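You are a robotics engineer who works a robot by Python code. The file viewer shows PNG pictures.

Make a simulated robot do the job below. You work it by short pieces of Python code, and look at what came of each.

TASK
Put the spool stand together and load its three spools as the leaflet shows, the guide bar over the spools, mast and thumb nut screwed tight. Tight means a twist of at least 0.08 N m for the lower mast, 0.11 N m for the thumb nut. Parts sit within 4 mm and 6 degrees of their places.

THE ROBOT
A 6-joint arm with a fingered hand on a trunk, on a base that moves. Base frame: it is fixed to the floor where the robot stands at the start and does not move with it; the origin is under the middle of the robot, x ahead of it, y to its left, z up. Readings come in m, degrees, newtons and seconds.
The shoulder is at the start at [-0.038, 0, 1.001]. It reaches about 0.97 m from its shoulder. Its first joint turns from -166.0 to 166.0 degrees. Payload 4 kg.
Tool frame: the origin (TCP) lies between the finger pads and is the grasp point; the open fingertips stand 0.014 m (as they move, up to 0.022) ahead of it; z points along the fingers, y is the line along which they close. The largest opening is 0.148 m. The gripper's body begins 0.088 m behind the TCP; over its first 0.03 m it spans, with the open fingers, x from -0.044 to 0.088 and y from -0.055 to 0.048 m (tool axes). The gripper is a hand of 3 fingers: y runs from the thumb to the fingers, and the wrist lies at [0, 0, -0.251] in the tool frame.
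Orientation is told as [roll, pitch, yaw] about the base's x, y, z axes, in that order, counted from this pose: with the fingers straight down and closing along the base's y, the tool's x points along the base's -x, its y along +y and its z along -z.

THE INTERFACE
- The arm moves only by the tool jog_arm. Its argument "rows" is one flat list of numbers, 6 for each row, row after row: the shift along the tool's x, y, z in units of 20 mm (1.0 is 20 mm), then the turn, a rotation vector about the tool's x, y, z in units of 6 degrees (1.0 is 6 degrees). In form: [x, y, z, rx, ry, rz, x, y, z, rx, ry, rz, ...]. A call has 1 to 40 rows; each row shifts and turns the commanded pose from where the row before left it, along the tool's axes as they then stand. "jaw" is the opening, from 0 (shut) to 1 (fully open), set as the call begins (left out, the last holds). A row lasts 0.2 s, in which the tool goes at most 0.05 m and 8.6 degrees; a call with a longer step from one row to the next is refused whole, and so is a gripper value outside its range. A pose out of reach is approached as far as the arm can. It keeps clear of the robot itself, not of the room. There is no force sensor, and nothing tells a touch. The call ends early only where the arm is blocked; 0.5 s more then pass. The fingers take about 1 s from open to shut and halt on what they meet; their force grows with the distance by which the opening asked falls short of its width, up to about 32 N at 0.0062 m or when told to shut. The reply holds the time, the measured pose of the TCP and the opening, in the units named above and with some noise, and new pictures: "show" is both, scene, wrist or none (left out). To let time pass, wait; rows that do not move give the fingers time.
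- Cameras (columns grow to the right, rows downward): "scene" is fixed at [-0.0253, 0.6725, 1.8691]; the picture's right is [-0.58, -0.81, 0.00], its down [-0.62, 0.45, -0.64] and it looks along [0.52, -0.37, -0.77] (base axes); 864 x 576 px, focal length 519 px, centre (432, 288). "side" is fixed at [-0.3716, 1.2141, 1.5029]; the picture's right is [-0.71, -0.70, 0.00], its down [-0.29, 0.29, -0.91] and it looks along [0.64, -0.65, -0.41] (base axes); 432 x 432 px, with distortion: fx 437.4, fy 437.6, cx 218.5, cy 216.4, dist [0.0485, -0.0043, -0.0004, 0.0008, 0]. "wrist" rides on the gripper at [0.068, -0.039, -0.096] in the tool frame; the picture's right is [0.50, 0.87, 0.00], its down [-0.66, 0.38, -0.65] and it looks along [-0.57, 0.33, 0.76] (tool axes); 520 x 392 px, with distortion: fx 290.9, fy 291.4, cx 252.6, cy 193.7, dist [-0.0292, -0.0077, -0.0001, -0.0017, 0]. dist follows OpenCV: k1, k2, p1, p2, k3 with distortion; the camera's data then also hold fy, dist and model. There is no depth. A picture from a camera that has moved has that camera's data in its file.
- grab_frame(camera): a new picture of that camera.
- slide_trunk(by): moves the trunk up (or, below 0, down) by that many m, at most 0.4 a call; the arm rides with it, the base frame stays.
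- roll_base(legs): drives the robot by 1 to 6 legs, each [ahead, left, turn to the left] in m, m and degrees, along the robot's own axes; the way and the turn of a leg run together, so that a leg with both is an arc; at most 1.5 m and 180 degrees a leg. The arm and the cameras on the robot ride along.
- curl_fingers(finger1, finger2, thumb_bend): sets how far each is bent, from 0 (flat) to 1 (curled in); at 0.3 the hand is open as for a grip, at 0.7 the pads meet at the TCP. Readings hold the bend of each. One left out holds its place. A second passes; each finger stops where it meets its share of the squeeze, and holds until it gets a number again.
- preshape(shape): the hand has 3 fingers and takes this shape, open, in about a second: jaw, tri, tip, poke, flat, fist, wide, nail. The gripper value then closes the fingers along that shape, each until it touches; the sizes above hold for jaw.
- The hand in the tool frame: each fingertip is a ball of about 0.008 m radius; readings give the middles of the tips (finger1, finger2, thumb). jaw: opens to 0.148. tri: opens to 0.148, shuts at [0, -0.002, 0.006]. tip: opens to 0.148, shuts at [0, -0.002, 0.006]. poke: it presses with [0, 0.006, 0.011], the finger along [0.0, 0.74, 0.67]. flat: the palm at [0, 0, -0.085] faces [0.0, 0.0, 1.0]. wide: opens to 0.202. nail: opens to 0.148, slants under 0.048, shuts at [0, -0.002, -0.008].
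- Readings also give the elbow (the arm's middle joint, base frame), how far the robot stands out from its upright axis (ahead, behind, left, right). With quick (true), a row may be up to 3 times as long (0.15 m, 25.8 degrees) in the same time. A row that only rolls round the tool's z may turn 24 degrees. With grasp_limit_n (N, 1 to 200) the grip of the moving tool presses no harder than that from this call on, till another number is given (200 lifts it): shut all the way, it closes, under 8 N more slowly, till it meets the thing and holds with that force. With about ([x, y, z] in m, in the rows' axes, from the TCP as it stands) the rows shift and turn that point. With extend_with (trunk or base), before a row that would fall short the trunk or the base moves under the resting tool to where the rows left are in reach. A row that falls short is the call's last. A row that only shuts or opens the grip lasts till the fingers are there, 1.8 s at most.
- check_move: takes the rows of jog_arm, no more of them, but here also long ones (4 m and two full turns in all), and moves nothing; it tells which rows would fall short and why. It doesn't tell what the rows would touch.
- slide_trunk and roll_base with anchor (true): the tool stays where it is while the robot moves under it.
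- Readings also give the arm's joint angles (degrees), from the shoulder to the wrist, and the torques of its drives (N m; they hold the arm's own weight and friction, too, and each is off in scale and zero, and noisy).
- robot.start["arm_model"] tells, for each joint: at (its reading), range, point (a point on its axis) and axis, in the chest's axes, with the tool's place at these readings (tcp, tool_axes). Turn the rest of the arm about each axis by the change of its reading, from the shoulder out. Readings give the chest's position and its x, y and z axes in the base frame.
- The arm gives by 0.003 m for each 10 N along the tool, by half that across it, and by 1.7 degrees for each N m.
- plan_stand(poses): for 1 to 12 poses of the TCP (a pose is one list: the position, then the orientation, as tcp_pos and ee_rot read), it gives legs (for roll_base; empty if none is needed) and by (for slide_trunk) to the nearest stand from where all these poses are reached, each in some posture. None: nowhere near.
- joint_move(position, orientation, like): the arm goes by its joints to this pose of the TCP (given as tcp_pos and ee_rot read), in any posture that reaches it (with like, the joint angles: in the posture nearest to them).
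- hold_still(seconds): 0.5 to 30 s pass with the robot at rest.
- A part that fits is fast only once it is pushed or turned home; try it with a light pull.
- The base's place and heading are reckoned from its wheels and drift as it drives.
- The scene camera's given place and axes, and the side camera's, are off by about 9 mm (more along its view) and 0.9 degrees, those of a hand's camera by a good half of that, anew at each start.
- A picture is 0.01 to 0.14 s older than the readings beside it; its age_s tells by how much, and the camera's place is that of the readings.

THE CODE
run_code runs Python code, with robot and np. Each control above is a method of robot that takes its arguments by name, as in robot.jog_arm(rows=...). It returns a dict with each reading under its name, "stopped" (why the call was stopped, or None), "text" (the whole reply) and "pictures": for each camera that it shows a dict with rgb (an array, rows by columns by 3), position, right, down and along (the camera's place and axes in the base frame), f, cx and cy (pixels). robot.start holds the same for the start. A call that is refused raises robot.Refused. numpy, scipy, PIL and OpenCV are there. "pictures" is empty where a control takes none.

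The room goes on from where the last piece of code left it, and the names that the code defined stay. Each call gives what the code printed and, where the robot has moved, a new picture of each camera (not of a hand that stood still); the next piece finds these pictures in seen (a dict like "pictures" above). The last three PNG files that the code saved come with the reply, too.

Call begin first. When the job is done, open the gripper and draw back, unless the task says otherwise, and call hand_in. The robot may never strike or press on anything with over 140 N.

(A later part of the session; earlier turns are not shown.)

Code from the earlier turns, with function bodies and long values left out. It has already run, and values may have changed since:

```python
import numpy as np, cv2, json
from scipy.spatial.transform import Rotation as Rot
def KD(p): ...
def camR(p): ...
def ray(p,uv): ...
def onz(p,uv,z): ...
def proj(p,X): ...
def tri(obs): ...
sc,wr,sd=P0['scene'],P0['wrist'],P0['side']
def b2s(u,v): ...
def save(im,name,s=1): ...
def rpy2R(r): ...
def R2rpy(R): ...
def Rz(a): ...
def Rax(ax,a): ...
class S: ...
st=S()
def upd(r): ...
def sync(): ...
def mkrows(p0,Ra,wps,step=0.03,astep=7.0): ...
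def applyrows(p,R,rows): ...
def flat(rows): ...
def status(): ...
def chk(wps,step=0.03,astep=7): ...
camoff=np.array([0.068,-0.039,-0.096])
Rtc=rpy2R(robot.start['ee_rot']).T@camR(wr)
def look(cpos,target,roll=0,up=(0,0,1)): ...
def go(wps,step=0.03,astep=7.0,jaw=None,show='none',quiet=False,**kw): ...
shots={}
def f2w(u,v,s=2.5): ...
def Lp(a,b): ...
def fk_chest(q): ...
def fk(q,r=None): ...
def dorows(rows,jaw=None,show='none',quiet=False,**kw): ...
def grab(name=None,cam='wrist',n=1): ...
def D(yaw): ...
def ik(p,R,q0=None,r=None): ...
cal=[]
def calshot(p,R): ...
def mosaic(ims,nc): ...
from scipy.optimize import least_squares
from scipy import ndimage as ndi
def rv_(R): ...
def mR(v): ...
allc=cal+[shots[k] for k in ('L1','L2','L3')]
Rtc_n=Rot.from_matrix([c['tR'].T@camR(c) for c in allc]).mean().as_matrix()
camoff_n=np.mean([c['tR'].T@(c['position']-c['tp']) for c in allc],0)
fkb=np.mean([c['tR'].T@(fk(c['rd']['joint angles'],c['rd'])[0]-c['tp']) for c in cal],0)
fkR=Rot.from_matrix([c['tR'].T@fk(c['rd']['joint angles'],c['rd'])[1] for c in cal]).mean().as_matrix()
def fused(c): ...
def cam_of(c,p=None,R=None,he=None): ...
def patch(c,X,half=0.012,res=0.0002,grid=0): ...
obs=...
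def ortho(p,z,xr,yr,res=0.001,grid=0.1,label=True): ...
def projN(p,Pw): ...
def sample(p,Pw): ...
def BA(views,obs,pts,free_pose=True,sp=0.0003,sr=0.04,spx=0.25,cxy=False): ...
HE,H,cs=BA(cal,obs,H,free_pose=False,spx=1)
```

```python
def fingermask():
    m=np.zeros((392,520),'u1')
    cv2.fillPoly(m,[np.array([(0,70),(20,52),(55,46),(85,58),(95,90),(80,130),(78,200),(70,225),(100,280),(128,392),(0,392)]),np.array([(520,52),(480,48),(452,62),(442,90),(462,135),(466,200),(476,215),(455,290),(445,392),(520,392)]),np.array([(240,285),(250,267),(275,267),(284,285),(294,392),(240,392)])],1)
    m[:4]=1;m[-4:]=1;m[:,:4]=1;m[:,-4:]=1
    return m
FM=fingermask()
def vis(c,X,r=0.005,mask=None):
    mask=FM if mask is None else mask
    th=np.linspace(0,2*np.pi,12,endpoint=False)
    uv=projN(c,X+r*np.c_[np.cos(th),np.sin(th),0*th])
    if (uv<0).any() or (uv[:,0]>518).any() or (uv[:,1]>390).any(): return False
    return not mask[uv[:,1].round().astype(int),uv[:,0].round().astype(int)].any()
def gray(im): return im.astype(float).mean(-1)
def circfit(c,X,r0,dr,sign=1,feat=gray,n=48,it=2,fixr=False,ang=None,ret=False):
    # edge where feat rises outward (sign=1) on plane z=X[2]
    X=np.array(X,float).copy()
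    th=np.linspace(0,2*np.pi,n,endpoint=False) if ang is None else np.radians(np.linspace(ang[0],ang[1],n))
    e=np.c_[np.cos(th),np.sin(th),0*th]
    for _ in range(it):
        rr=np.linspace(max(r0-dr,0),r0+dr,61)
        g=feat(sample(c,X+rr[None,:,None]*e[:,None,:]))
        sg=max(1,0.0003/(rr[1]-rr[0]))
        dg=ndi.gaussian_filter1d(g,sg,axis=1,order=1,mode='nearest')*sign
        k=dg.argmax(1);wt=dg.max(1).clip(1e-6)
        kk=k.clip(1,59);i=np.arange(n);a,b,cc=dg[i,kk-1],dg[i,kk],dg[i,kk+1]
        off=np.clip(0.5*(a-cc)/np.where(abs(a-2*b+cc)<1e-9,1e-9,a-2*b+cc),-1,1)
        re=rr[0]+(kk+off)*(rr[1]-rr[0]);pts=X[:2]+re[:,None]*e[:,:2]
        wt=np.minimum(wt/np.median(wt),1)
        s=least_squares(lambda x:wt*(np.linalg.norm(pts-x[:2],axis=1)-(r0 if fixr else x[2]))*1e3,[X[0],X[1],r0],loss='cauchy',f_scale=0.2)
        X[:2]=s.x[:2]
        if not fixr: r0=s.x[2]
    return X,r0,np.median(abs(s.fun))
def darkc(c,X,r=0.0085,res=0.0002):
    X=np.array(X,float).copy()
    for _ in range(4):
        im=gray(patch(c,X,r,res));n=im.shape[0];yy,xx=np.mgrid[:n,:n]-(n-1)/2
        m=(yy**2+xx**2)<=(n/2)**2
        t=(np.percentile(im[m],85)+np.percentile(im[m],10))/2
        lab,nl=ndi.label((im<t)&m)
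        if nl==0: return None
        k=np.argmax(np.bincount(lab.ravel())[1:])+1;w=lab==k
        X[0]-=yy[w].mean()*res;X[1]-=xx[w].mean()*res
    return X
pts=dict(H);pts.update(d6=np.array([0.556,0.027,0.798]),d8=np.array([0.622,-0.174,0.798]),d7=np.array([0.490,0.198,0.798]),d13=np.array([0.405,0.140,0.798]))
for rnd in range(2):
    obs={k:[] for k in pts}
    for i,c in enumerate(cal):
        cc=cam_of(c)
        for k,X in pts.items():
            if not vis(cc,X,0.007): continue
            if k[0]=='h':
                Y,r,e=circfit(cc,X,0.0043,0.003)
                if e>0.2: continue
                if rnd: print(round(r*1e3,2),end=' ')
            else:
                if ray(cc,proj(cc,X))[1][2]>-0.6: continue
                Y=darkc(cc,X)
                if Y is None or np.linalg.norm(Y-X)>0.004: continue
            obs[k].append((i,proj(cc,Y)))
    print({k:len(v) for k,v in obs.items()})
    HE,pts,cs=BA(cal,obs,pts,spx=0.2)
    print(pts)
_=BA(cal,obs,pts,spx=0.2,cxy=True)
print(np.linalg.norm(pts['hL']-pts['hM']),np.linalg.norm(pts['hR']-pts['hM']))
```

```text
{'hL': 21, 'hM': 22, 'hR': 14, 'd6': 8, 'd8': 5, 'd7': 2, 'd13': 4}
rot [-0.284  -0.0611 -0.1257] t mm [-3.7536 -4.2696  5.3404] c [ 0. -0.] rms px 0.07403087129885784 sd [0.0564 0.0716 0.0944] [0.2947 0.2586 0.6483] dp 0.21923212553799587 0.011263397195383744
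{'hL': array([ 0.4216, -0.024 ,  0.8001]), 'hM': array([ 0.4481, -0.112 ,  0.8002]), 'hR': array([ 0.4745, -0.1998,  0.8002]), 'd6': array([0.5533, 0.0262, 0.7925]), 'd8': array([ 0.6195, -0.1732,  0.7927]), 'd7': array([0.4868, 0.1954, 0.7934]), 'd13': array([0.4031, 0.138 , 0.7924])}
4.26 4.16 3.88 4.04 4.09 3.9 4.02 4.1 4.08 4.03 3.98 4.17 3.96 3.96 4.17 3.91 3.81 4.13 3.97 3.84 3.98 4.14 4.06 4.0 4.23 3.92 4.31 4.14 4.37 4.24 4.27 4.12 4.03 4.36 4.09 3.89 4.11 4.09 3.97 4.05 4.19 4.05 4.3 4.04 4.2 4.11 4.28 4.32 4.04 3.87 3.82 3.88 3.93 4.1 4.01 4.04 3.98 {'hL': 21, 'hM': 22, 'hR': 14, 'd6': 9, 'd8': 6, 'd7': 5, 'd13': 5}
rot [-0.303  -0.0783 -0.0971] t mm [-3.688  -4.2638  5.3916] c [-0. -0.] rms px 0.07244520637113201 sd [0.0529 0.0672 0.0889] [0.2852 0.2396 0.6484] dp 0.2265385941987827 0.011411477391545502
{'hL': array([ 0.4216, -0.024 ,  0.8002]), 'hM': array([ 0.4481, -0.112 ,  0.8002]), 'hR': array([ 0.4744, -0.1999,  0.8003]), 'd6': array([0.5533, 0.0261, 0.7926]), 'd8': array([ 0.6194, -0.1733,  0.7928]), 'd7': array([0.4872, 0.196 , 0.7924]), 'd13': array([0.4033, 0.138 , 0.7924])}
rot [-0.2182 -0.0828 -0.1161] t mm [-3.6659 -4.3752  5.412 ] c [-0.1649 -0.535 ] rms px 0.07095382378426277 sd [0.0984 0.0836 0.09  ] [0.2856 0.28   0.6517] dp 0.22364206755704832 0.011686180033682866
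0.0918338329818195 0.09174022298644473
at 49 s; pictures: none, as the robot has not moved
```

```python
def grab(name=None,cam='wrist',n=1):
    r=robot.grab_frame(camera=cam); p=r['pictures'][cam]
    if n>1:
        acc=p['rgb'].astype(float)
        for i in range(n-1): acc+=robot.grab_frame(camera=cam)['pictures'][cam]['rgb']
        p['rgb']=(acc/n+.5).astype('u1')
    if cam=='wrist':
        p['tp']=st.p.copy();p['tR']=st.R.copy();p['cp']=st.cp.copy();p['cR']=st.cR.copy();p['rd']=st.log[-1]
        p['fp'],p['fR']=fused(p); p=cam_of(p); st.hist.append(p)
    if name: shots[name]=p
    return p
st.hist=[]
def refit(cs,rot=True):
    dR=Rot.from_matrix([c['fR']@c['cR'].T for c in cs]).mean().as_matrix() if rot else np.eye(3)
    dp=np.mean([c['fp']-c['cp']-(dR-np.eye(3))@(c['cp']-st.cp) for c in cs],0)
    for c in cs: c['cp']=st.cp+dp+dR@(c['cp']-st.cp);c['cR']=dR@c['cR']
    st.cp=st.cp+dp;st.cR=dR@st.cR;print('refit',dp*1e3,np.degrees(rv_(dR)))
refit(cal)
fl=[ortho(cam_of(cal[i]),0.0,(-1.2,1.0),(-1.3,1.2),0.003,0.25) for i in (6,7,9,0)]
save(mosaic(fl,2),'a.png')
save(np.hstack([ortho(sc,0,(-0.6,1.0),(-1.3,1.0),0.003,0.25),ortho(sd,0,(-0.6,1.0),(-1.3,1.0),0.003,0.25)]),'b.png')
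for P in ([[0.72,-0.19,0.95,0,0,-30],[0.45,-0.11,0.83,0,0,-30]],[[0.85,0.1,0.81,0,0,-30]],[[1.03,-0.42,0.81,0,0,-30]],[[0.94,-0.58,0.9,0,0,-30]],[[0.7,0.74,0.82,0,0,-30]]):
    print(robot.plan_stand(poses=P)['text'])
```

```text
refit [-0.682   1.4969 -0.556 ] [-0.0433 -0.1844 -0.1024]
legs: [[0.225, -0.225, 0.0]]
by: 0.0
legs: [[0.375, -0.15, 0.0]]
by: -0.1
legs: [[0.525, -0.45, 0.0], [0.0, 0.0, 15.0]]
by: -0.1
legs: [[0.45, -0.525, 0.0]]
by: 0.0
legs: [[0.15, 0.675, 0.0], [0.0, 0.0, 15.0]]
by: -0.1
at 49 s; pictures: scene, wrist, side, a.png, b.png
```

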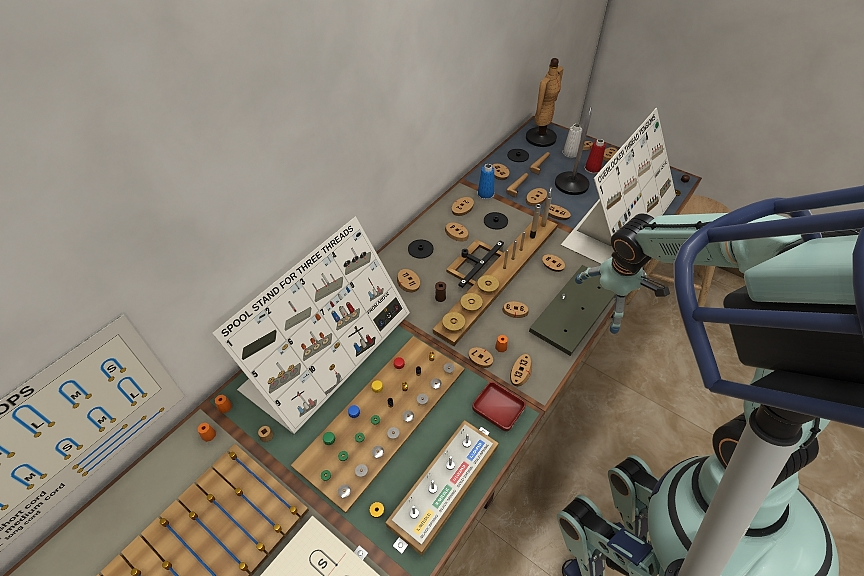

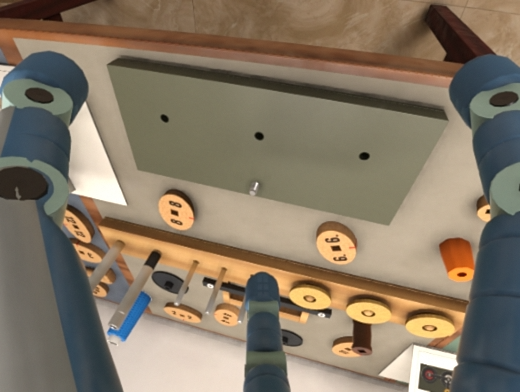

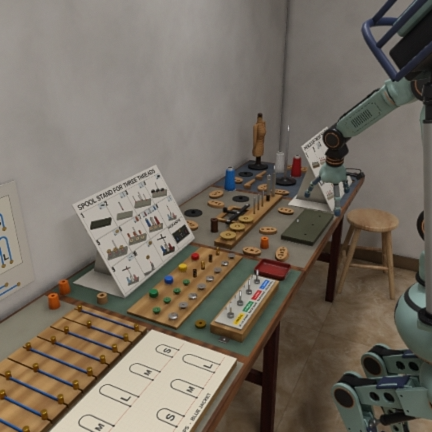

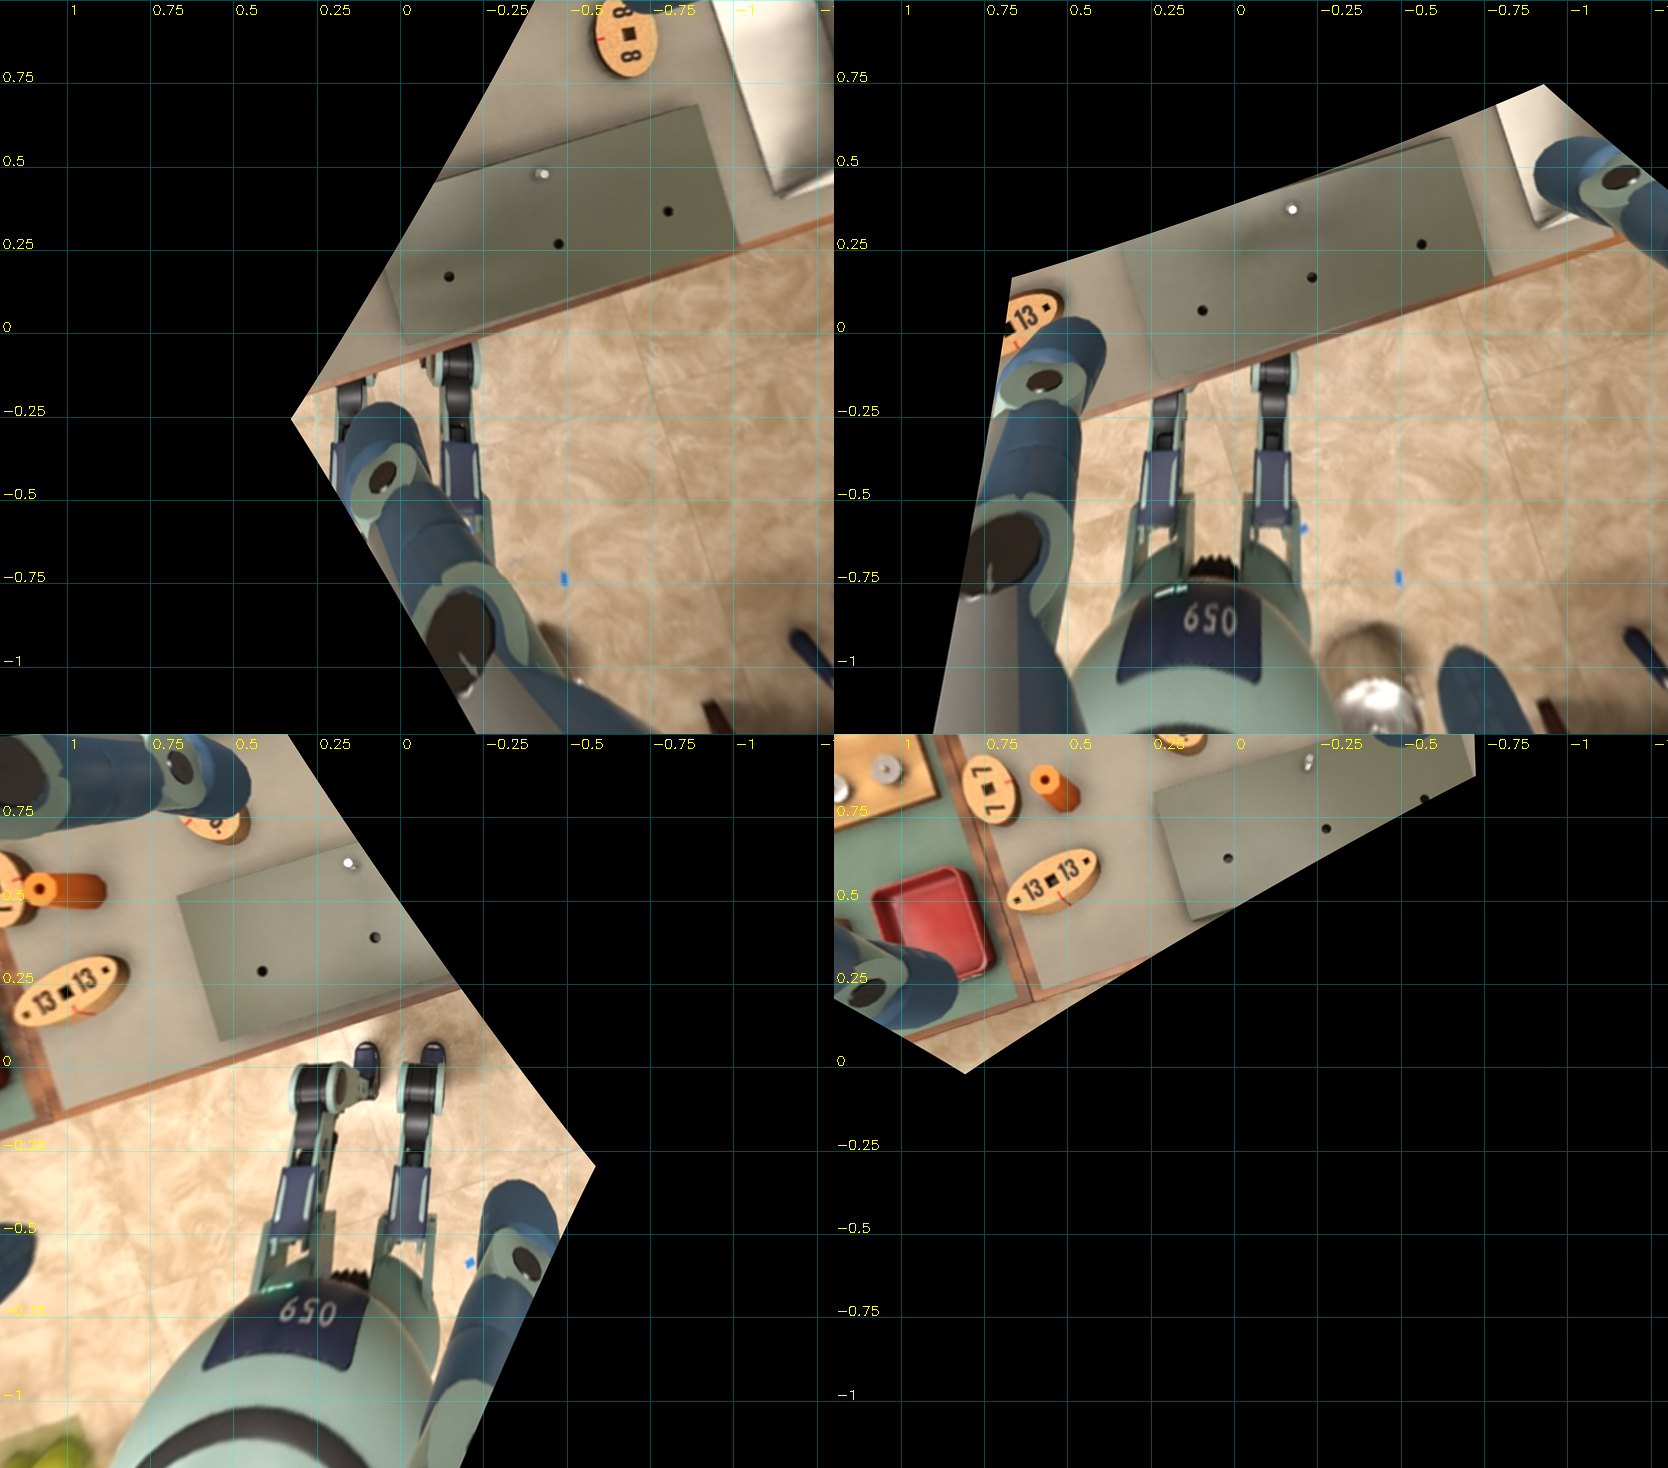

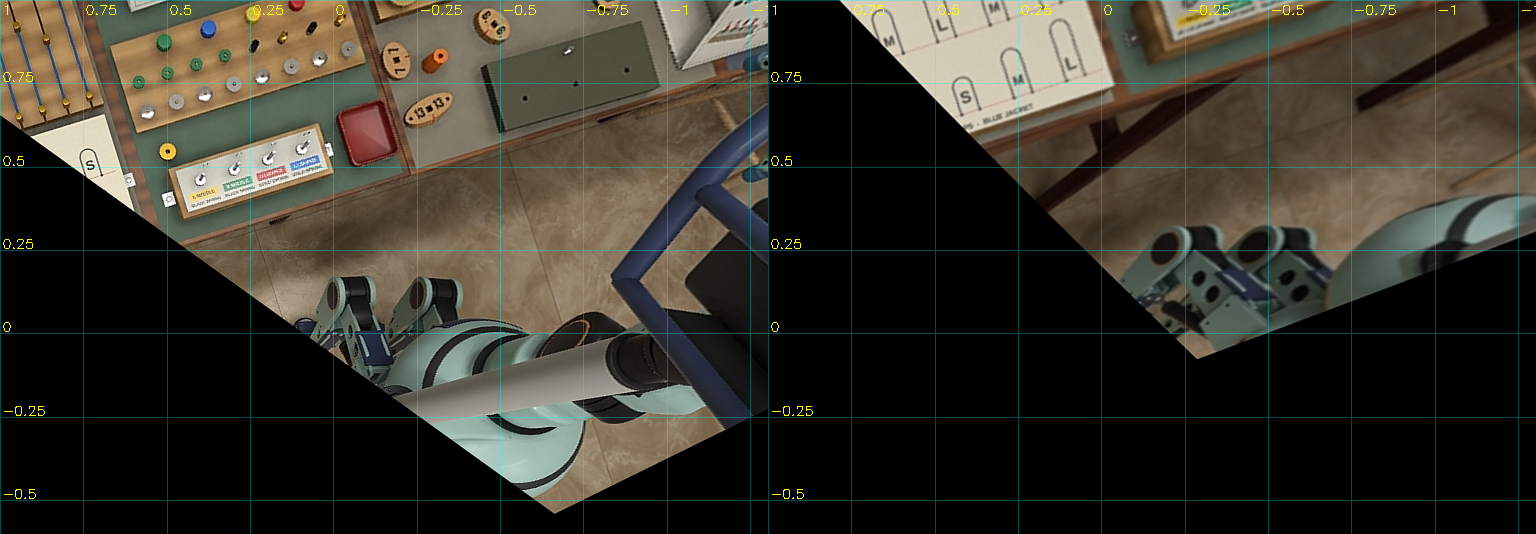

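```python
go([(np.array([0.36,-0.05,1.0]),D(-10)),(np.array([0.36,0.0,1.2]),D(-10))])
def sh(): 
    return fk(st.q)[2][1]
print(sh())
for by in (-0.07,-0.07,0.14):
    r=upd(robot.slide_trunk(by=by));print(r['text']);print('shoulder',sh())
    if by<0: save(grab(cam='side')['rgb'],'a.png',2)
```

```text
t 51.1 p [ 0.3608 -0.0003  1.2011] rpy [0.0, -0.3, -9.9] err mm [ 0.8 -0.3  1.1] deg [-0.05 -0.3   0.1 ] open 0.1479 q [-0.1, -8.2, 0.0, 80.2, -0.1, 96.4, -80.0] stop None
[-0.0382  0.0002  0.9998]
t: 52.5
tcp_pos: [0.3614, -0.0014, 1.1303]
ee_rot: [0.1, -0.2, -9.9]
opening: 0.1479
shape: jaw
bend: [0.3, 0.3, 0.3]
fingertips: [[0.0707, 0.0405, 0.0063], [-0.071, 0.0408, 0.0058], [0.0002, -0.0822, 0.0057]]
joint angles: [0.1, -11.1, 0.0, 80.8, 0.1, 97.1, -80.3]
joint torques: [-0.09, -8.45, 0.0, -7.32, -0.02, -0.03, -0.06]
elbow: [0.0232, 0.001, 1.3001]
trunk travel left (down, up): [-0.08, 0.237]
robot x, y, heading: [0.002, 0.0007, 0.3]
stands out: [0.449, 0.317, 0.344, 0.26]
chest position: [-0.0589, 0.0001, 0.9334]
chest axes: [[0.9745, 0.0, -0.2245], [0.0, 1.0, 0.0], [0.2245, 0.0, 0.9745]]
shoulder [-0.0297  0.0001  0.9267]
t: 53.9
tcp_pos: [0.3605, 0.0001, 1.061]
ee_rot: [0.1, -0.2, -9.9]
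opening: 0.1479
shape: jaw
bend: [0.3, 0.3, 0.3]
fingertips: [[0.0707, 0.0405, 0.0063], [-0.071, 0.0408, 0.0058], [0.0002, -0.0822, 0.0057]]
joint angles: [0.1, -14.7, 0.0, 83.7, 0.1, 96.7, -80.3]
joint torques: [-0.03, -7.91, 0.3, -7.55, -0.06, 0.12, -0.05]
elbow: [0.021, -0.0004, 1.2323]
trunk travel left (down, up): [-0.01, 0.307]
robot x, y, heading: [0.0019, 0.0007, 0.3]
stands out: [0.448, 0.308, 0.344, 0.26]
chest position: [-0.042, -0.0007, 0.8644]
chest axes: [[0.97, 0.0, -0.2431], [0.0, 1.0, 0.0], [0.2431, 0.0, 0.97]]
shoulder [-0.0129 -0.0007  0.8571]
t: 56.1
tcp_pos: [0.3605, -0.0016, 1.1993]
ee_rot: [0.1, -0.2, -9.9]
opening: 0.1479
shape: jaw
bend: [0.3, 0.3, 0.3]
fingertips: [[0.0707, 0.0405, 0.0063], [-0.071, 0.0408, 0.0058], [0.0002, -0.0822, 0.0057]]
joint angles: [0.1, -8.2, 0.0, 80.2, 0.1, 96.5, -80.2]
joint torques: [-0.49, -9.54, 0.4, -7.38, -0.1, -0.05, -0.03]
elbow: [0.0197, 0.0019, 1.3713]
trunk travel left (down, up): [-0.15, 0.167]
robot x, y, heading: [0.002, 0.0007, 0.3]
stands out: [0.448, 0.316, 0.344, 0.26]
chest position: [-0.0666, 0.0002, 1.0056]
chest axes: [[0.9806, 0.0, -0.1961], [0.0, 1.0, 0.0], [0.1961, 0.0, 0.9806]]
shoulder [-0.0372  0.0002  0.9997]
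at 56 s; pictures: scene, wrist, side, a.png
```

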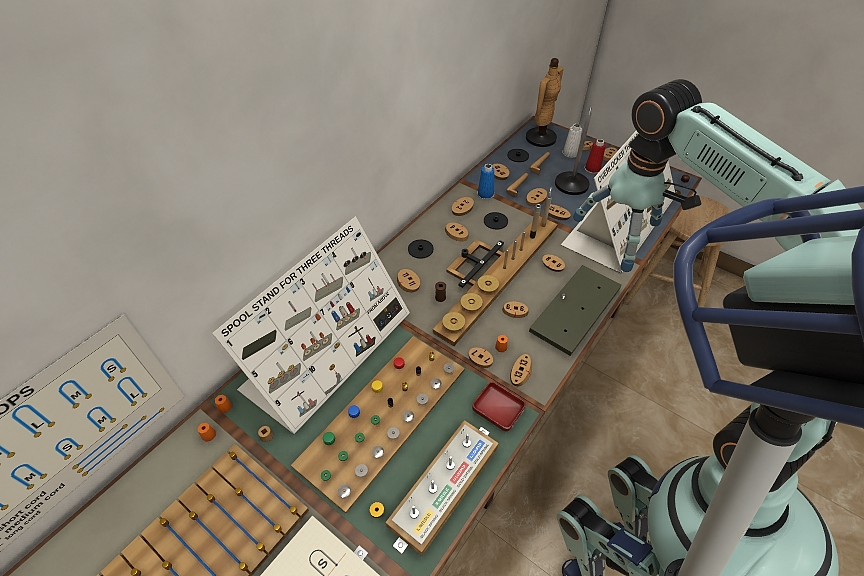

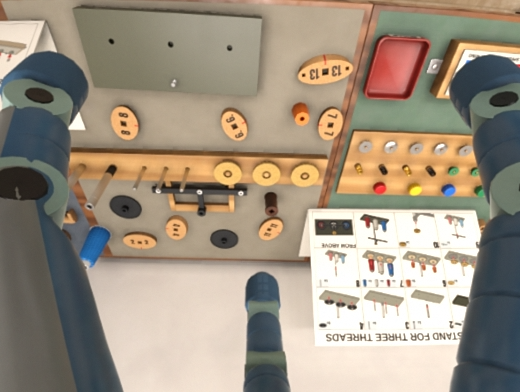

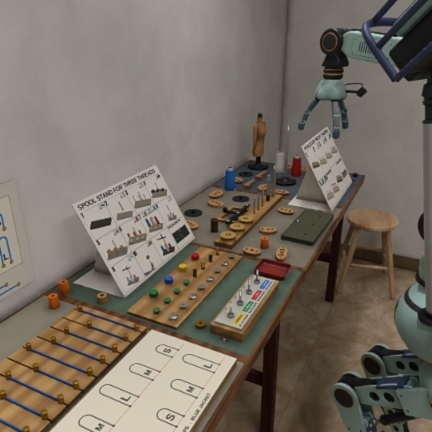

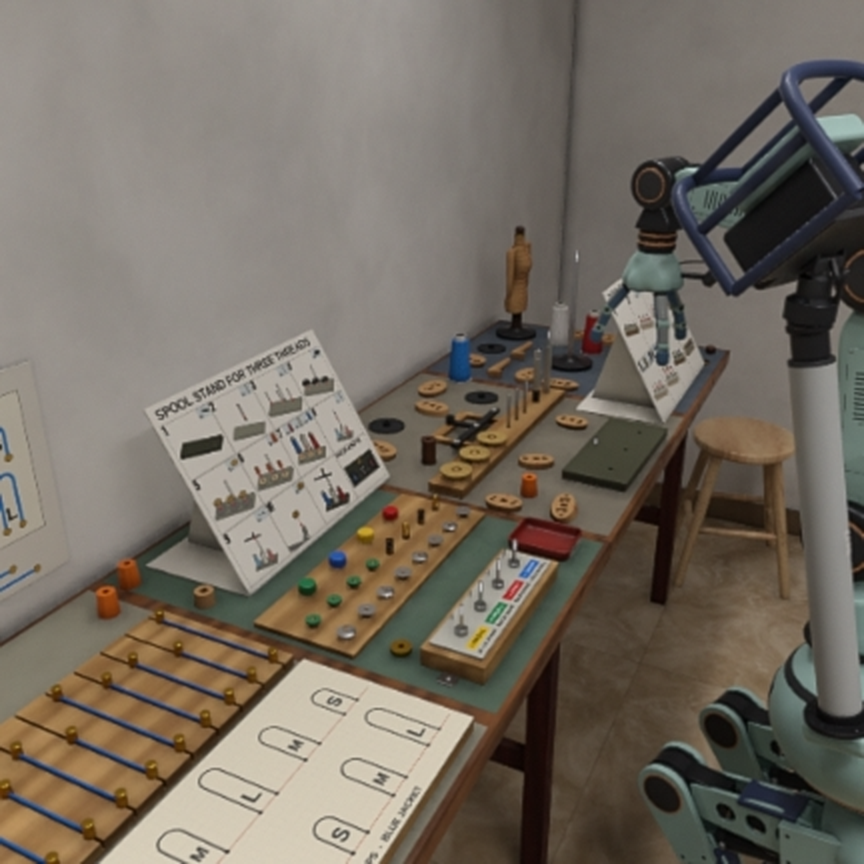

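```python
sync()
TA=np.degrees(np.arctan2(pts['hR'][0]-pts['hL'][0],-(pts['hR'][1]-pts['hL'][1])));print(TA)
nT=Rz(TA)@[1,0,0];uT=Rz(TA)@[0,-1,0]
def ds(X): X=np.array(X);return np.array([X@nT,X@uT,X[2]])
def W(d,s,z): return d*nT+s*uT+np.array([0,0,z])
for k in pts: print(k,ds(pts[k]))
print('leg1 foot side',ds(onz(sd,(330,301),0)))
print('leg feet wrist0',ds(onz(wr,(330,60),0)),ds(onz(cam_of(cal[19]),(372,3),0)))
for i,uv in [(2,(340,35)),(21,(437,10)),(20,(235,33)),(20,(440,35)),(1,(290,66)),(1,(410,190))]:
    print(i,ds(onz(cam_of(cal[i]),uv,0)))
print('stool',[ds(onz(sd,uv,0)) for uv in [(339,292),(394,311)]])
s2=grab(cam='scene',n=4);d2=grab(cam='side',n=4)
print('knee',[ds(tri([(s2,a),(d2,b)])[0]) for a,b in [((573,508),(336,396)),((618,470),(366,363))]])
save(d2['rgb'][150:432,220:432].copy(),'a.png',4)
save(s2['rgb'][380:576,450:800].copy(),'b.png',4)
```

```text
16.712190190368606
hL [0.3969 0.1443 0.8002]
hM [0.397  0.2361 0.8002]
hR [0.3969 0.3278 0.8003]
d6 [0.5374 0.1341 0.7926]
d8 [0.5435 0.3441 0.7928]
d7 [ 0.523  -0.0476  0.7924]
d13 [ 0.426  -0.0162  0.7924]
leg1 foot side [0.4269 0.9386 0.    ]
leg feet wrist0 [ 0.4052 -0.0821  0.    ] [ 0.5729 -0.2226  0.    ]
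2 [ 0.4122 -0.0778  0.    ]
21 [ 0.4177 -0.0753  0.    ]
20 [ 0.4118 -0.0612  0.    ]
20 [ 0.4127 -0.9679  0.    ]
1 [ 0.4172 -0.0662  0.    ]
1 [ 0.4    -0.9602  0.    ]
stool [array([0.4037, 1.057 , 0.    ]), array([0.0863, 1.0145, 0.    ])]
knee [array([ 0.1568, -0.0183,  0.2722]), array([0.0964, 0.148 , 0.3162])]
at 56 s; pictures: a.png, b.png
```

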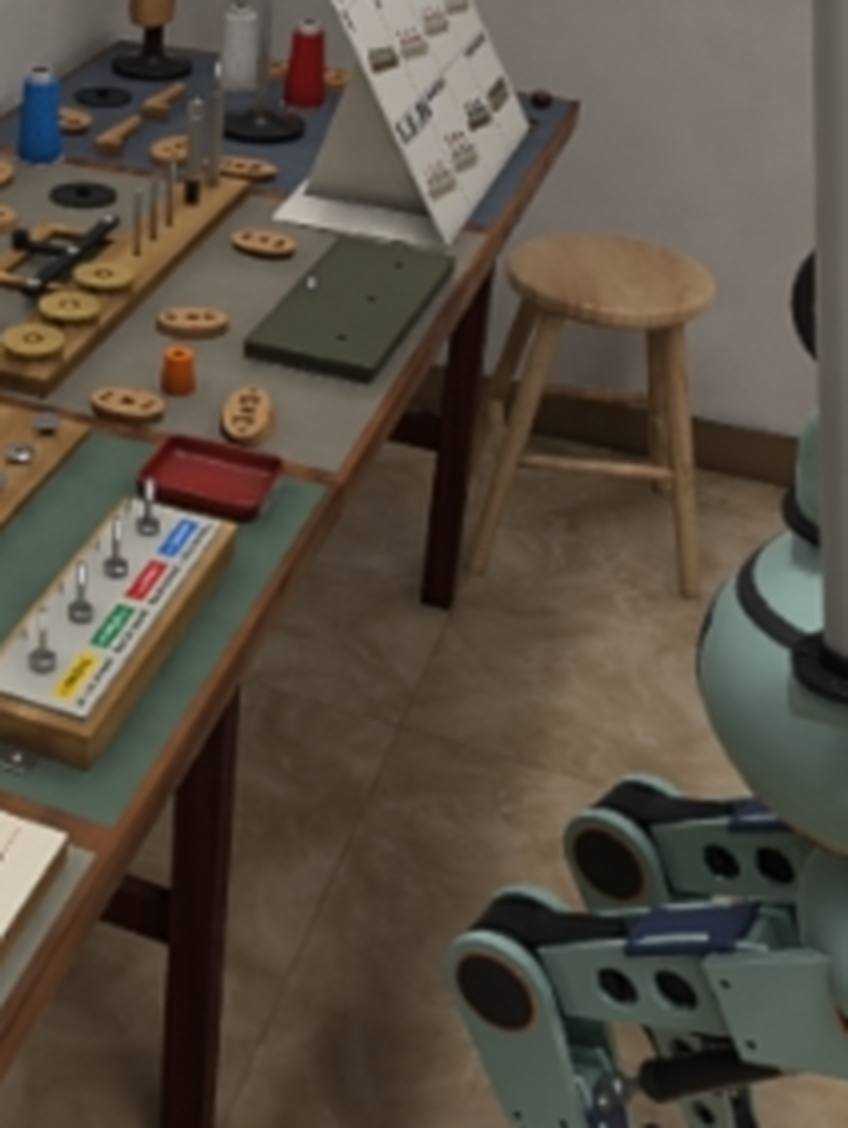

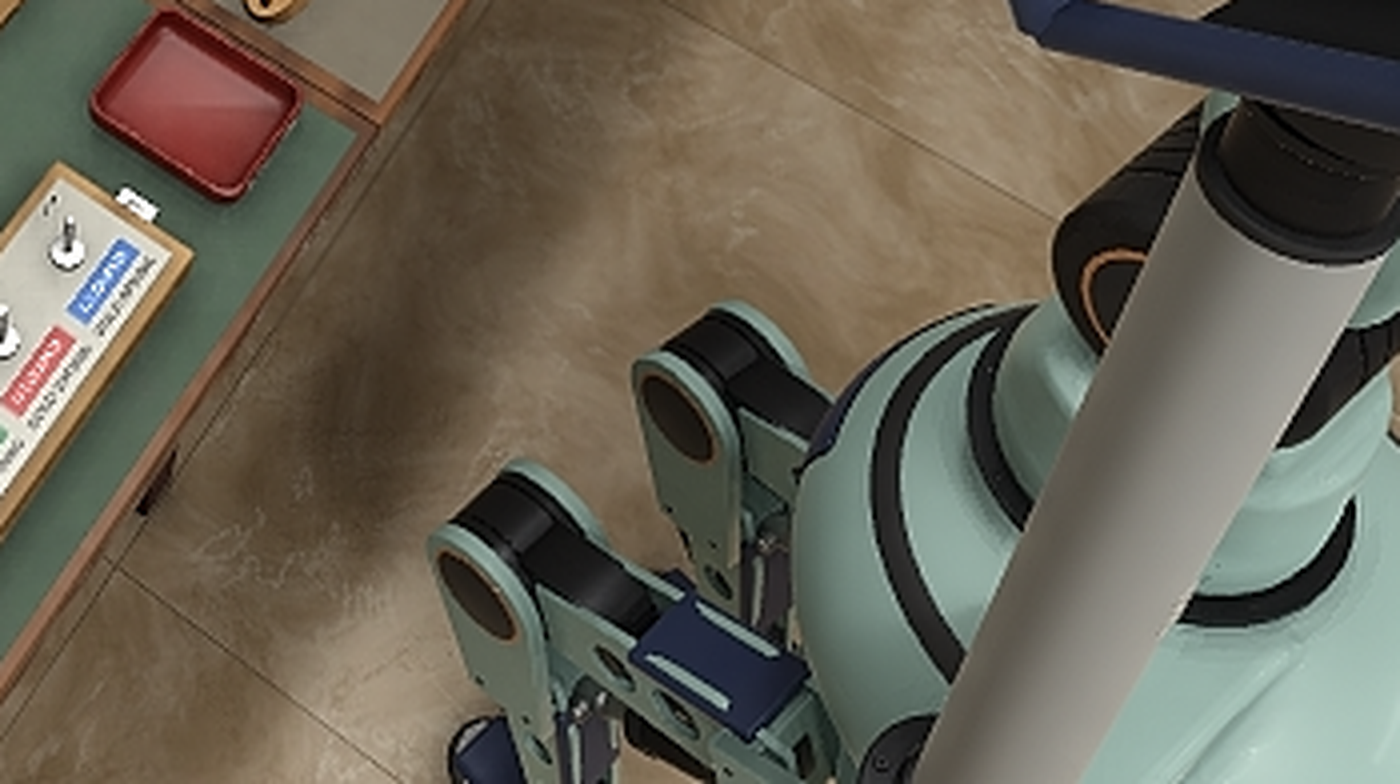

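```python
TF=dict(a=TA,o=np.zeros(3))
def ds(X):
    Y=(np.array(X,float)-TF['o'])@Rz(TF['a']); return Y*np.array([1,-1,1])
def W(d,s=None,z=None):
    v=np.array(d if s is None else [d,s,z],float)*np.array([1,-1,1]); return v@Rz(TF['a']).T+TF['o']
def DT(y): return D(TF['a']+y)
LM={k:ds(v) for k,v in pts.items()}
def basepos():
    x,y,h=st.r['robot x, y, heading'];return ds([x,y,0])[:2],h-TF['a']
def roll_to(d,s,h=0,**kw):
    x,y,hh=st.r['robot x, y, heading'];T=W(d,s,0)
    dh=TF['a']+h-hh;legs=[]
    if abs(dh)>1.0: legs.append([0,0,float(dh)]);hh+=dh
    v=Rz(-hh)@(T-[x,y,0]);legs.append([float(v[0]),float(v[1]),0])
    r=upd(robot.roll_base(legs=legs,**kw));sync()
    print('base',basepos(),r['stopped'],[l for l in r['text'].split('\n') if l.split(':')[0] not in ('t','tcp_pos','ee_rot','opening','shape','bend','fingertips','joint angles','joint torques','elbow','chest position','chest axes','trunk travel left (down, up)')])
    return r
roll_to(0.13,0.22);status()
```

```text
base (array([0.126 , 0.2221]), np.float64(-0.6121901903686044)) None ['robot x, y, heading: [0.1846, -0.1765, 16.1]', 'stands out: [0.45, 0.315, 0.343, 0.26]']
t 59.5 p [ 0.5316 -0.076   1.2005] rpy [0.2, -0.2, 6.2] err mm [0. 0. 0.] deg [0. 0. 0.] open 0.1479 q [0.1, -8.1, 0.0, 80.0, 0.1, 96.6, -80.2] stop None
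at 59 s; pictures: scene, wrist, side
```

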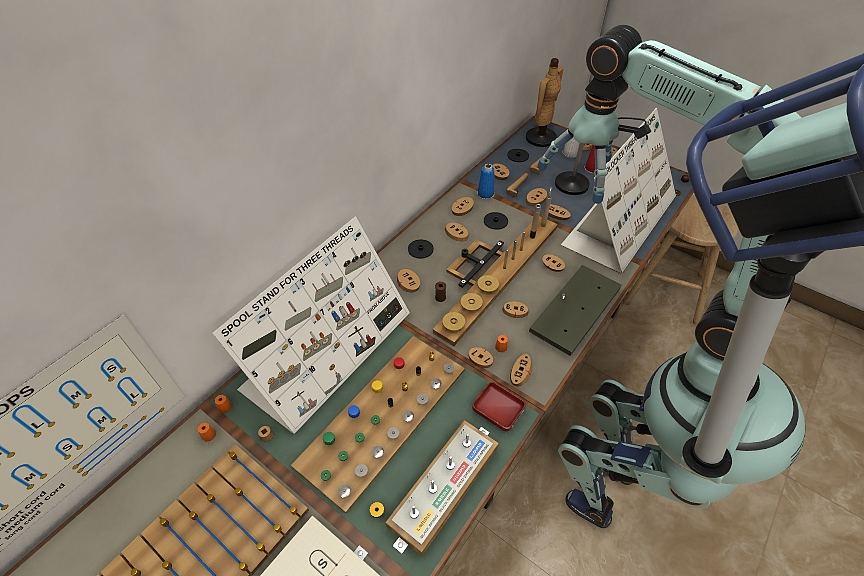

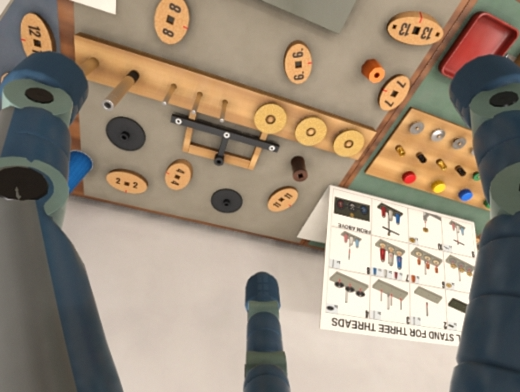

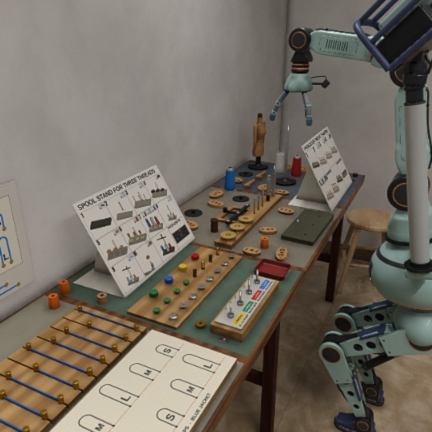

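```python
for n,a,b in [('pole',(590,108),(288.5,126)),('form',(554,59),(260,114)),('leaf2TL',(594,178),(301.5,147)),('leaf2TR',(656,108),(327,127)),('leaf2BL',(621,272),(331,211)),('blue',(488,165),(230,167)),('umast',(550,188),(274,171)),('hM',(582,308),(312.5,224.5))]:
    X,e=tri([(sc,a),(sd,b)]);print(n,ds(X),e)
def shot(d,s,z,yaw,tilt=0,n=2,name=None,**kw):
    R=DT(yaw)
    if tilt: R=R@Rax(Rtc_n[:,0],tilt)
    go((W(d,s,z),R),quiet=True,step=0.04,astep=8,**kw); return grab(name,n=n)
sv=[]
for a in [(0.50,0.24,1.05,-30),(0.55,0.14,1.02,-30),(0.58,0.28,1.05,-30),(0.62,0.22,1.0,-90),(0.66,0.15,1.0,-120),(0.62,0.1,0.98,-30),(0.62,0.2,1.0,30),(0.55,0.22,0.95,-60)]:
    sv.append(shot(*a))
status()
save(mosaic([c['rgb'][::-1,::-1] for c in sv],3),'a.png')
```

```text
pole [0.6527 0.7027 1.0516] [0.0157 0.0157]
form [0.8796 0.8979 1.0526] [0.0166 0.0166]
leaf2TL [0.5043 0.4424 1.0319] [0.0136 0.0136]
leaf2TR [0.5082 0.848  1.0342] [0.0163 0.0163]
leaf2BL [0.3532 0.4337 0.7819] [0.0146 0.0146]
blue [0.8594 0.5081 0.8737] [0.0159 0.0159]
umast [0.6417 0.5099 0.8883] [0.0141 0.0141]
hM [0.377  0.2438 0.7926] [0.0125 0.0125]
t 74.8 p [ 0.5878 -0.0528  0.9486] rpy [0.0, -0.1, -43.2] err mm [-2.2 -0.3 -1.4] deg [-0.07 -0.07  0.09] open 0.1479 q [-0.8, 5.8, 0.0, 104.3, -0.3, 58.6, -29.7] stop None
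at 75 s; pictures: scene, wrist, side, a.png
```

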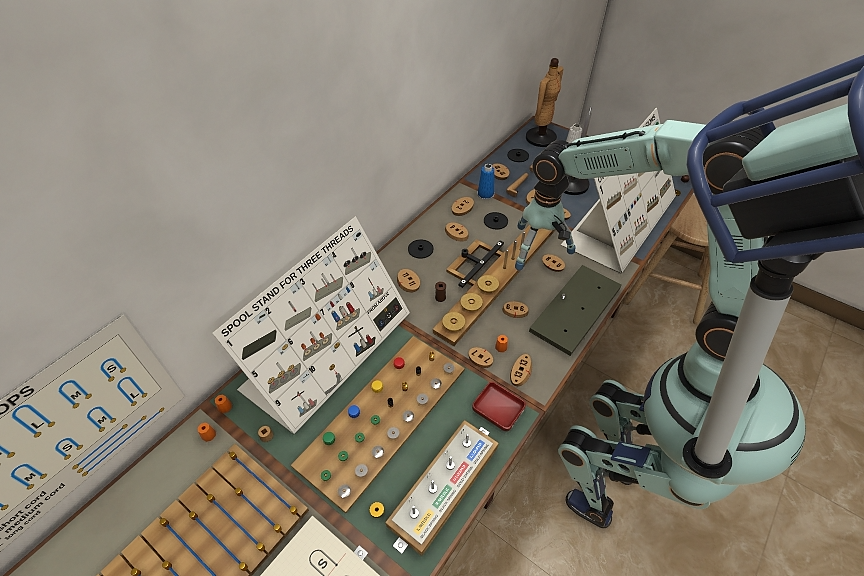

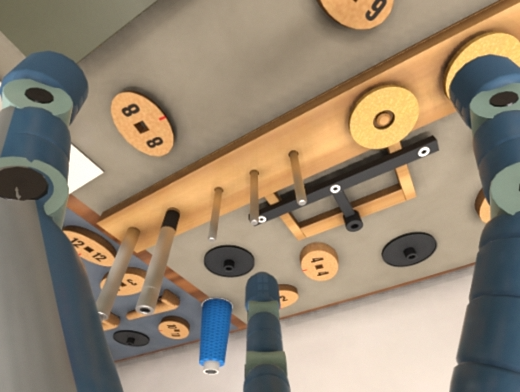

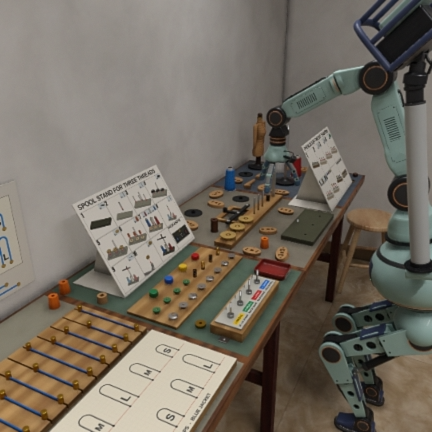

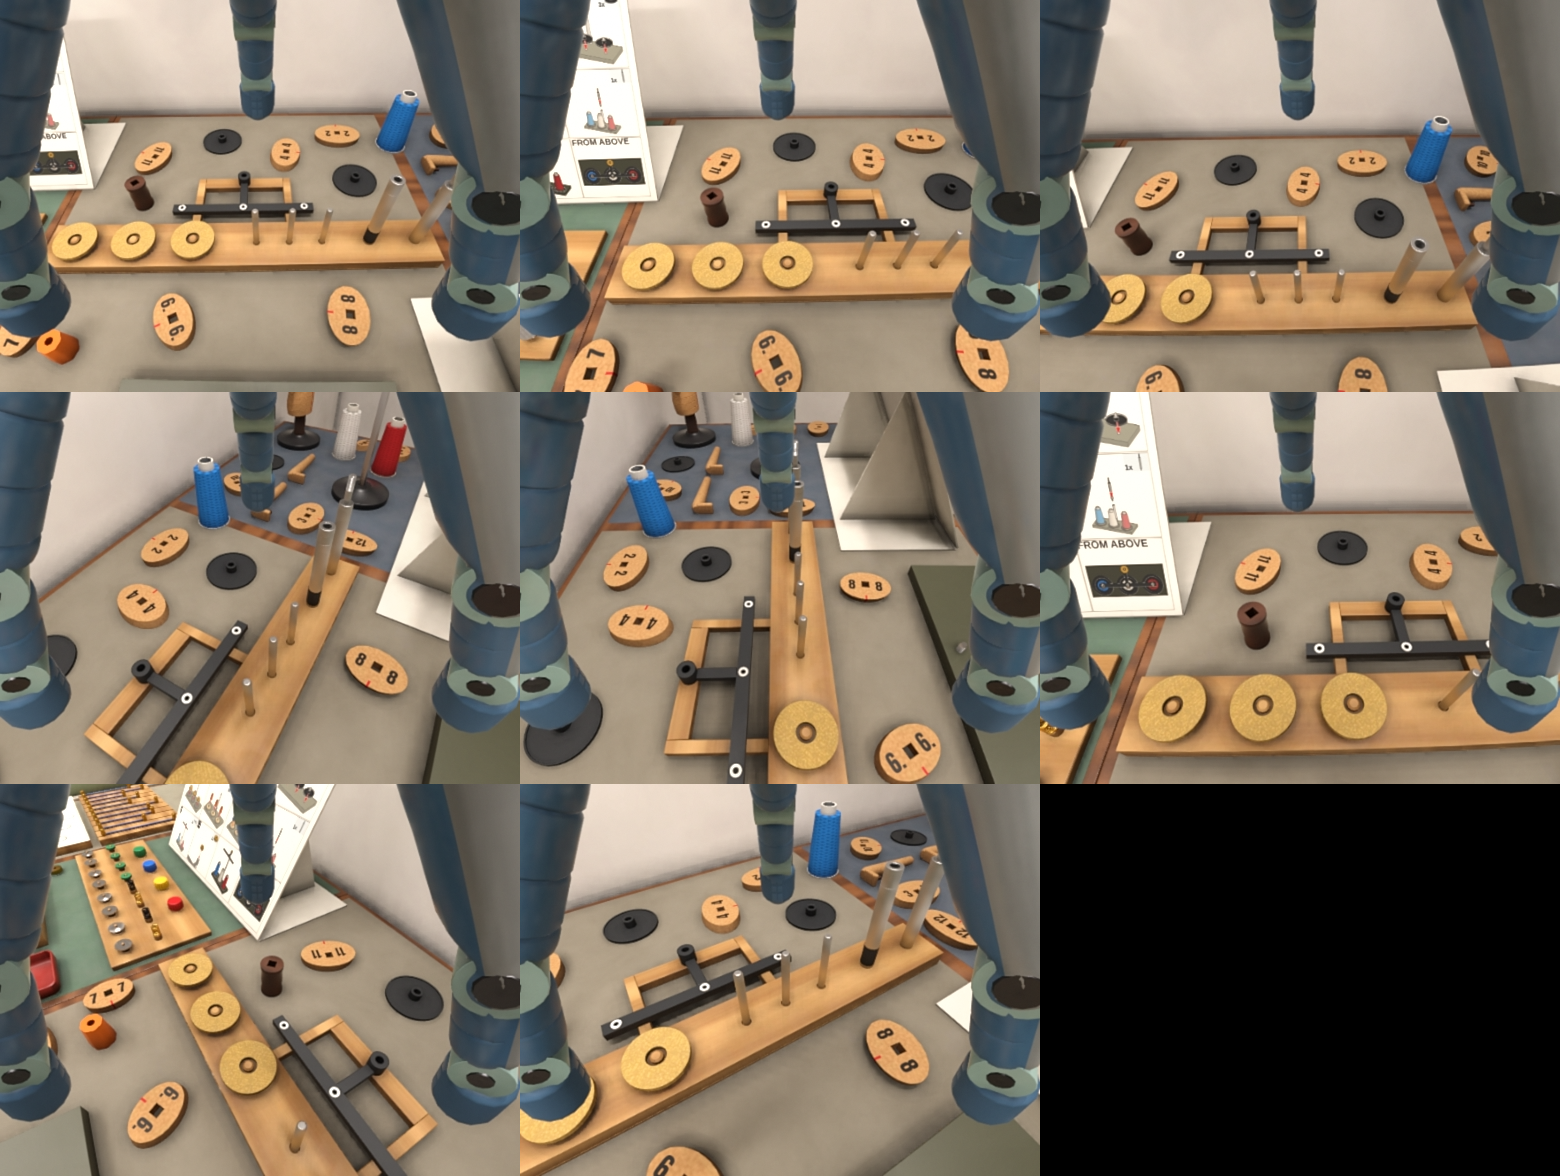

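```python
def mo(X,Y,views,nc=3):
    i=int(Y//392)*nc+int(X//520); return views[i],(519-(X%520),391-(Y%392))
def trim(l,views,nc=3):
    X,e=tri([mo(x,y,views,nc) for x,y in l]);return X,e
refit(sv)
P={}
for n,l in dict(lmast_top=[(398,180),(1419,245),(327,526),(893,866)],lmast_bot=[(369,241),(1392,299),(313,601),(868,963)],
  umast_top=[(449,186),(351,478),(795,443)],umast_bot=[(417,241),(1445,298),(333,571),(909,946)],
  pin1_top=[(255,210),(873,234),(1253,273),(248,682),(802,618),(738,973),(302,1125)],pin1_bot=[(256,243),(860,265),(1260,301),(251,713),(800,654),(746,1022),(297,1149)],
  pin2_top=[(291,210),(915,234),(1296,273),(273,638),(785,953)],pin3_top=[(329,210),(959,233),(1340,272),(294,605),(828,937)],
  felt3=[(193,239),(787,262),(1186,296),(805,731),(1353,703),(247,1065),(656,1055)],felt2=[(133,239),(717,263),(1262,704),(215,1010)],felt1=[(74,240),(648,264),(1172,706),(190,968)],
  hub=[(244,176),(831,186),(1254,215),(141,668),(686,671),(1394,599),(379,1061),(686,950)],eyeM=[(243,207),(836,223),(1249,254),(187,698),(743,671),(1406,646),(334,1092),(704,987)],
  eyeL=[(180,209),(765,224),(1180,255),(736,771),(1319,648),(284,1024),(616,1024)],eyeR=[(304,206),(905,222),(1319,253),(236,630),(749,604)],
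  dish1=[(222,138),(794,144),(1235,167),(1342,544),(416,995),(630,922)],dish2=[(356,177),(1379,214),(230,566),(706,561),(810,910)],dish3=[(677,461),(908,834)],
  blue=[(410,93),(1442,120),(205,461),(636,469),(828,805)],white=[(352,406),(739,394)],d8=[(349,316),(376,666),(865,584),(897,1048)],d6=[(173,319),(778,366),(909,749),(157,1108)],orange1=[(48,342),(91,1023)]).items():
    X,e=trim(l,sv);P[n]=X;print(n,ds(X),np.round(e*1e3,1))
```

```text
refit [-2.0314  0.012   0.2366] [-0.1176  0.0754  0.0397]
lmast_top [0.6403 0.3874 0.9183] [0.6 0.5 0.3 1. ]
lmast_bot [0.6391 0.3895 0.7989] [0.9 1.2 1.1 0. ]
umast_top [0.6355 0.4408 0.937 ] [16.5  8.3  8.2]
umast_bot [0.6383 0.4553 0.7984] [1.  0.9 0.4 1. ]
pin1_top [0.6358 0.232  0.8695] [1.3 0.9 0.8 0.5 0.4 0.4 0.5]
pin1_bot [0.6355 0.232  0.7996] [0.4 1.9 0.9 1.5 1.2 1.1 2.5]
pin2_top [0.6372 0.276  0.8689] [0.9 2.  0.3 1.5 0.5]
pin3_top [0.6385 0.3215 0.8673] [0.7 0.9 0.6 0.5 1. ]
felt3 [0.6336 0.1468 0.8131] [1.5 0.9 0.7 1.  1.4 0.8 0.3]
felt2 [0.6331 0.0654 0.8113] [0.7 0.2 0.9 0.9]
felt1 [ 0.6306 -0.0146  0.8117] [0.2 0.7 0.8 0.3]
hub [0.7582 0.2093 0.8062] [0.2 1.2 1.4 0.6 2.3 1.8 0.8 0.6]
eyeM [0.6972 0.2104 0.8018] [0.6 0.2 0.3 0.6 1.1 1.4 0.2 0.7]
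eyeL [0.6951 0.1175 0.8012] [2.3 0.6 1.  1.3 1.1 1.4 0.7]
eyeR [0.6989 0.3027 0.8017] [0.3 0.4 0.9 1.4 1.6]
dish1 [0.8839 0.1585 0.7843] [1.4 1.  0.7 1.  0.5 0.4]
dish2 [0.7751 0.3986 0.7873] [1.9 0.6 1.9 2.5 1. ]
dish3 [0.8994 0.7247 0.7907] [0.6 0.6]
blue [0.8771 0.4907 0.8874] [0.9 1.3 0.8 1.1 1.6]
white [0.755  0.814  0.9006] [0.5 0.5]
d8 [0.5408 0.3444 0.7929] [1.9 1.8 1.  0.8]
d6 [0.5347 0.136  0.7927] [0.3 2.9 0.8 3.1]
orange1 [0.5007 0.0135 0.8144] [0.4 0.4]
at 75 s; pictures: none, as the robot has not moved
```

```python
def vslice(c,X,z0,z1,half=0.02,res=0.0002,grid=0.005,zl=0.01):
    v=np.array(X[:2])-c['position'][:2];v/=np.linalg.norm(v);e=np.array([v[1],-v[0],0])
    a=np.arange(-round(half/res),round(half/res)+1)*res;zs=z1-np.arange(int(round((z1-z0)/res))+1)*res
    Pw=np.array([X[0],X[1],0])+a[None,:,None]*e+zs[:,None,None]*np.array([0,0,1])
    im=sample(c,Pw)
    if grid:
        ov=im.copy();n=len(a)//2
        for g in np.arange(-int(half/grid),int(half/grid)+1): cv2.line(ov,(int(round(n+g*grid/res)),0),(int(round(n+g*grid/res)),len(zs)),(255,0,0) if g==0 else (0,255,255),1)
        for z in np.arange(np.ceil(z0/zl),np.floor(z1/zl)+1)*zl:
            r=int(round((z1-z)/res));cv2.line(ov,(0,r),(len(a),r),(0,255,255),1)
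        im=cv2.addWeighted(im,0.75,ov,0.25,0)
        for z in np.arange(np.ceil(z0/zl),np.floor(z1/zl)+1)*zl:
            cv2.putText(im,'%.3f'%z,(1,int(round((z1-z)/res))-1),0,0.35,(255,0,255),1)
    return im,e,a
mv=[]
for a in [(0.60,0.30,0.99,-85),(0.63,0.34,0.985,-120),(0.68,0.34,0.985,-150),(0.62,0.37,0.98,-50)]:
    mv.append(shot(*a))
save(mosaic([c['rgb'][::-1,::-1] for c in mv],2),'a.png',1.5)
save(np.hstack([vslice(c,P['lmast_top'],0.79,0.97)[0] for c in mv]+[vslice(c,W(0.6383,0.4553,0),0.79,0.97)[0] for c in mv]),'b.png')
```

```text
at 82 s; pictures: scene, wrist, side, a.png, b.png
```

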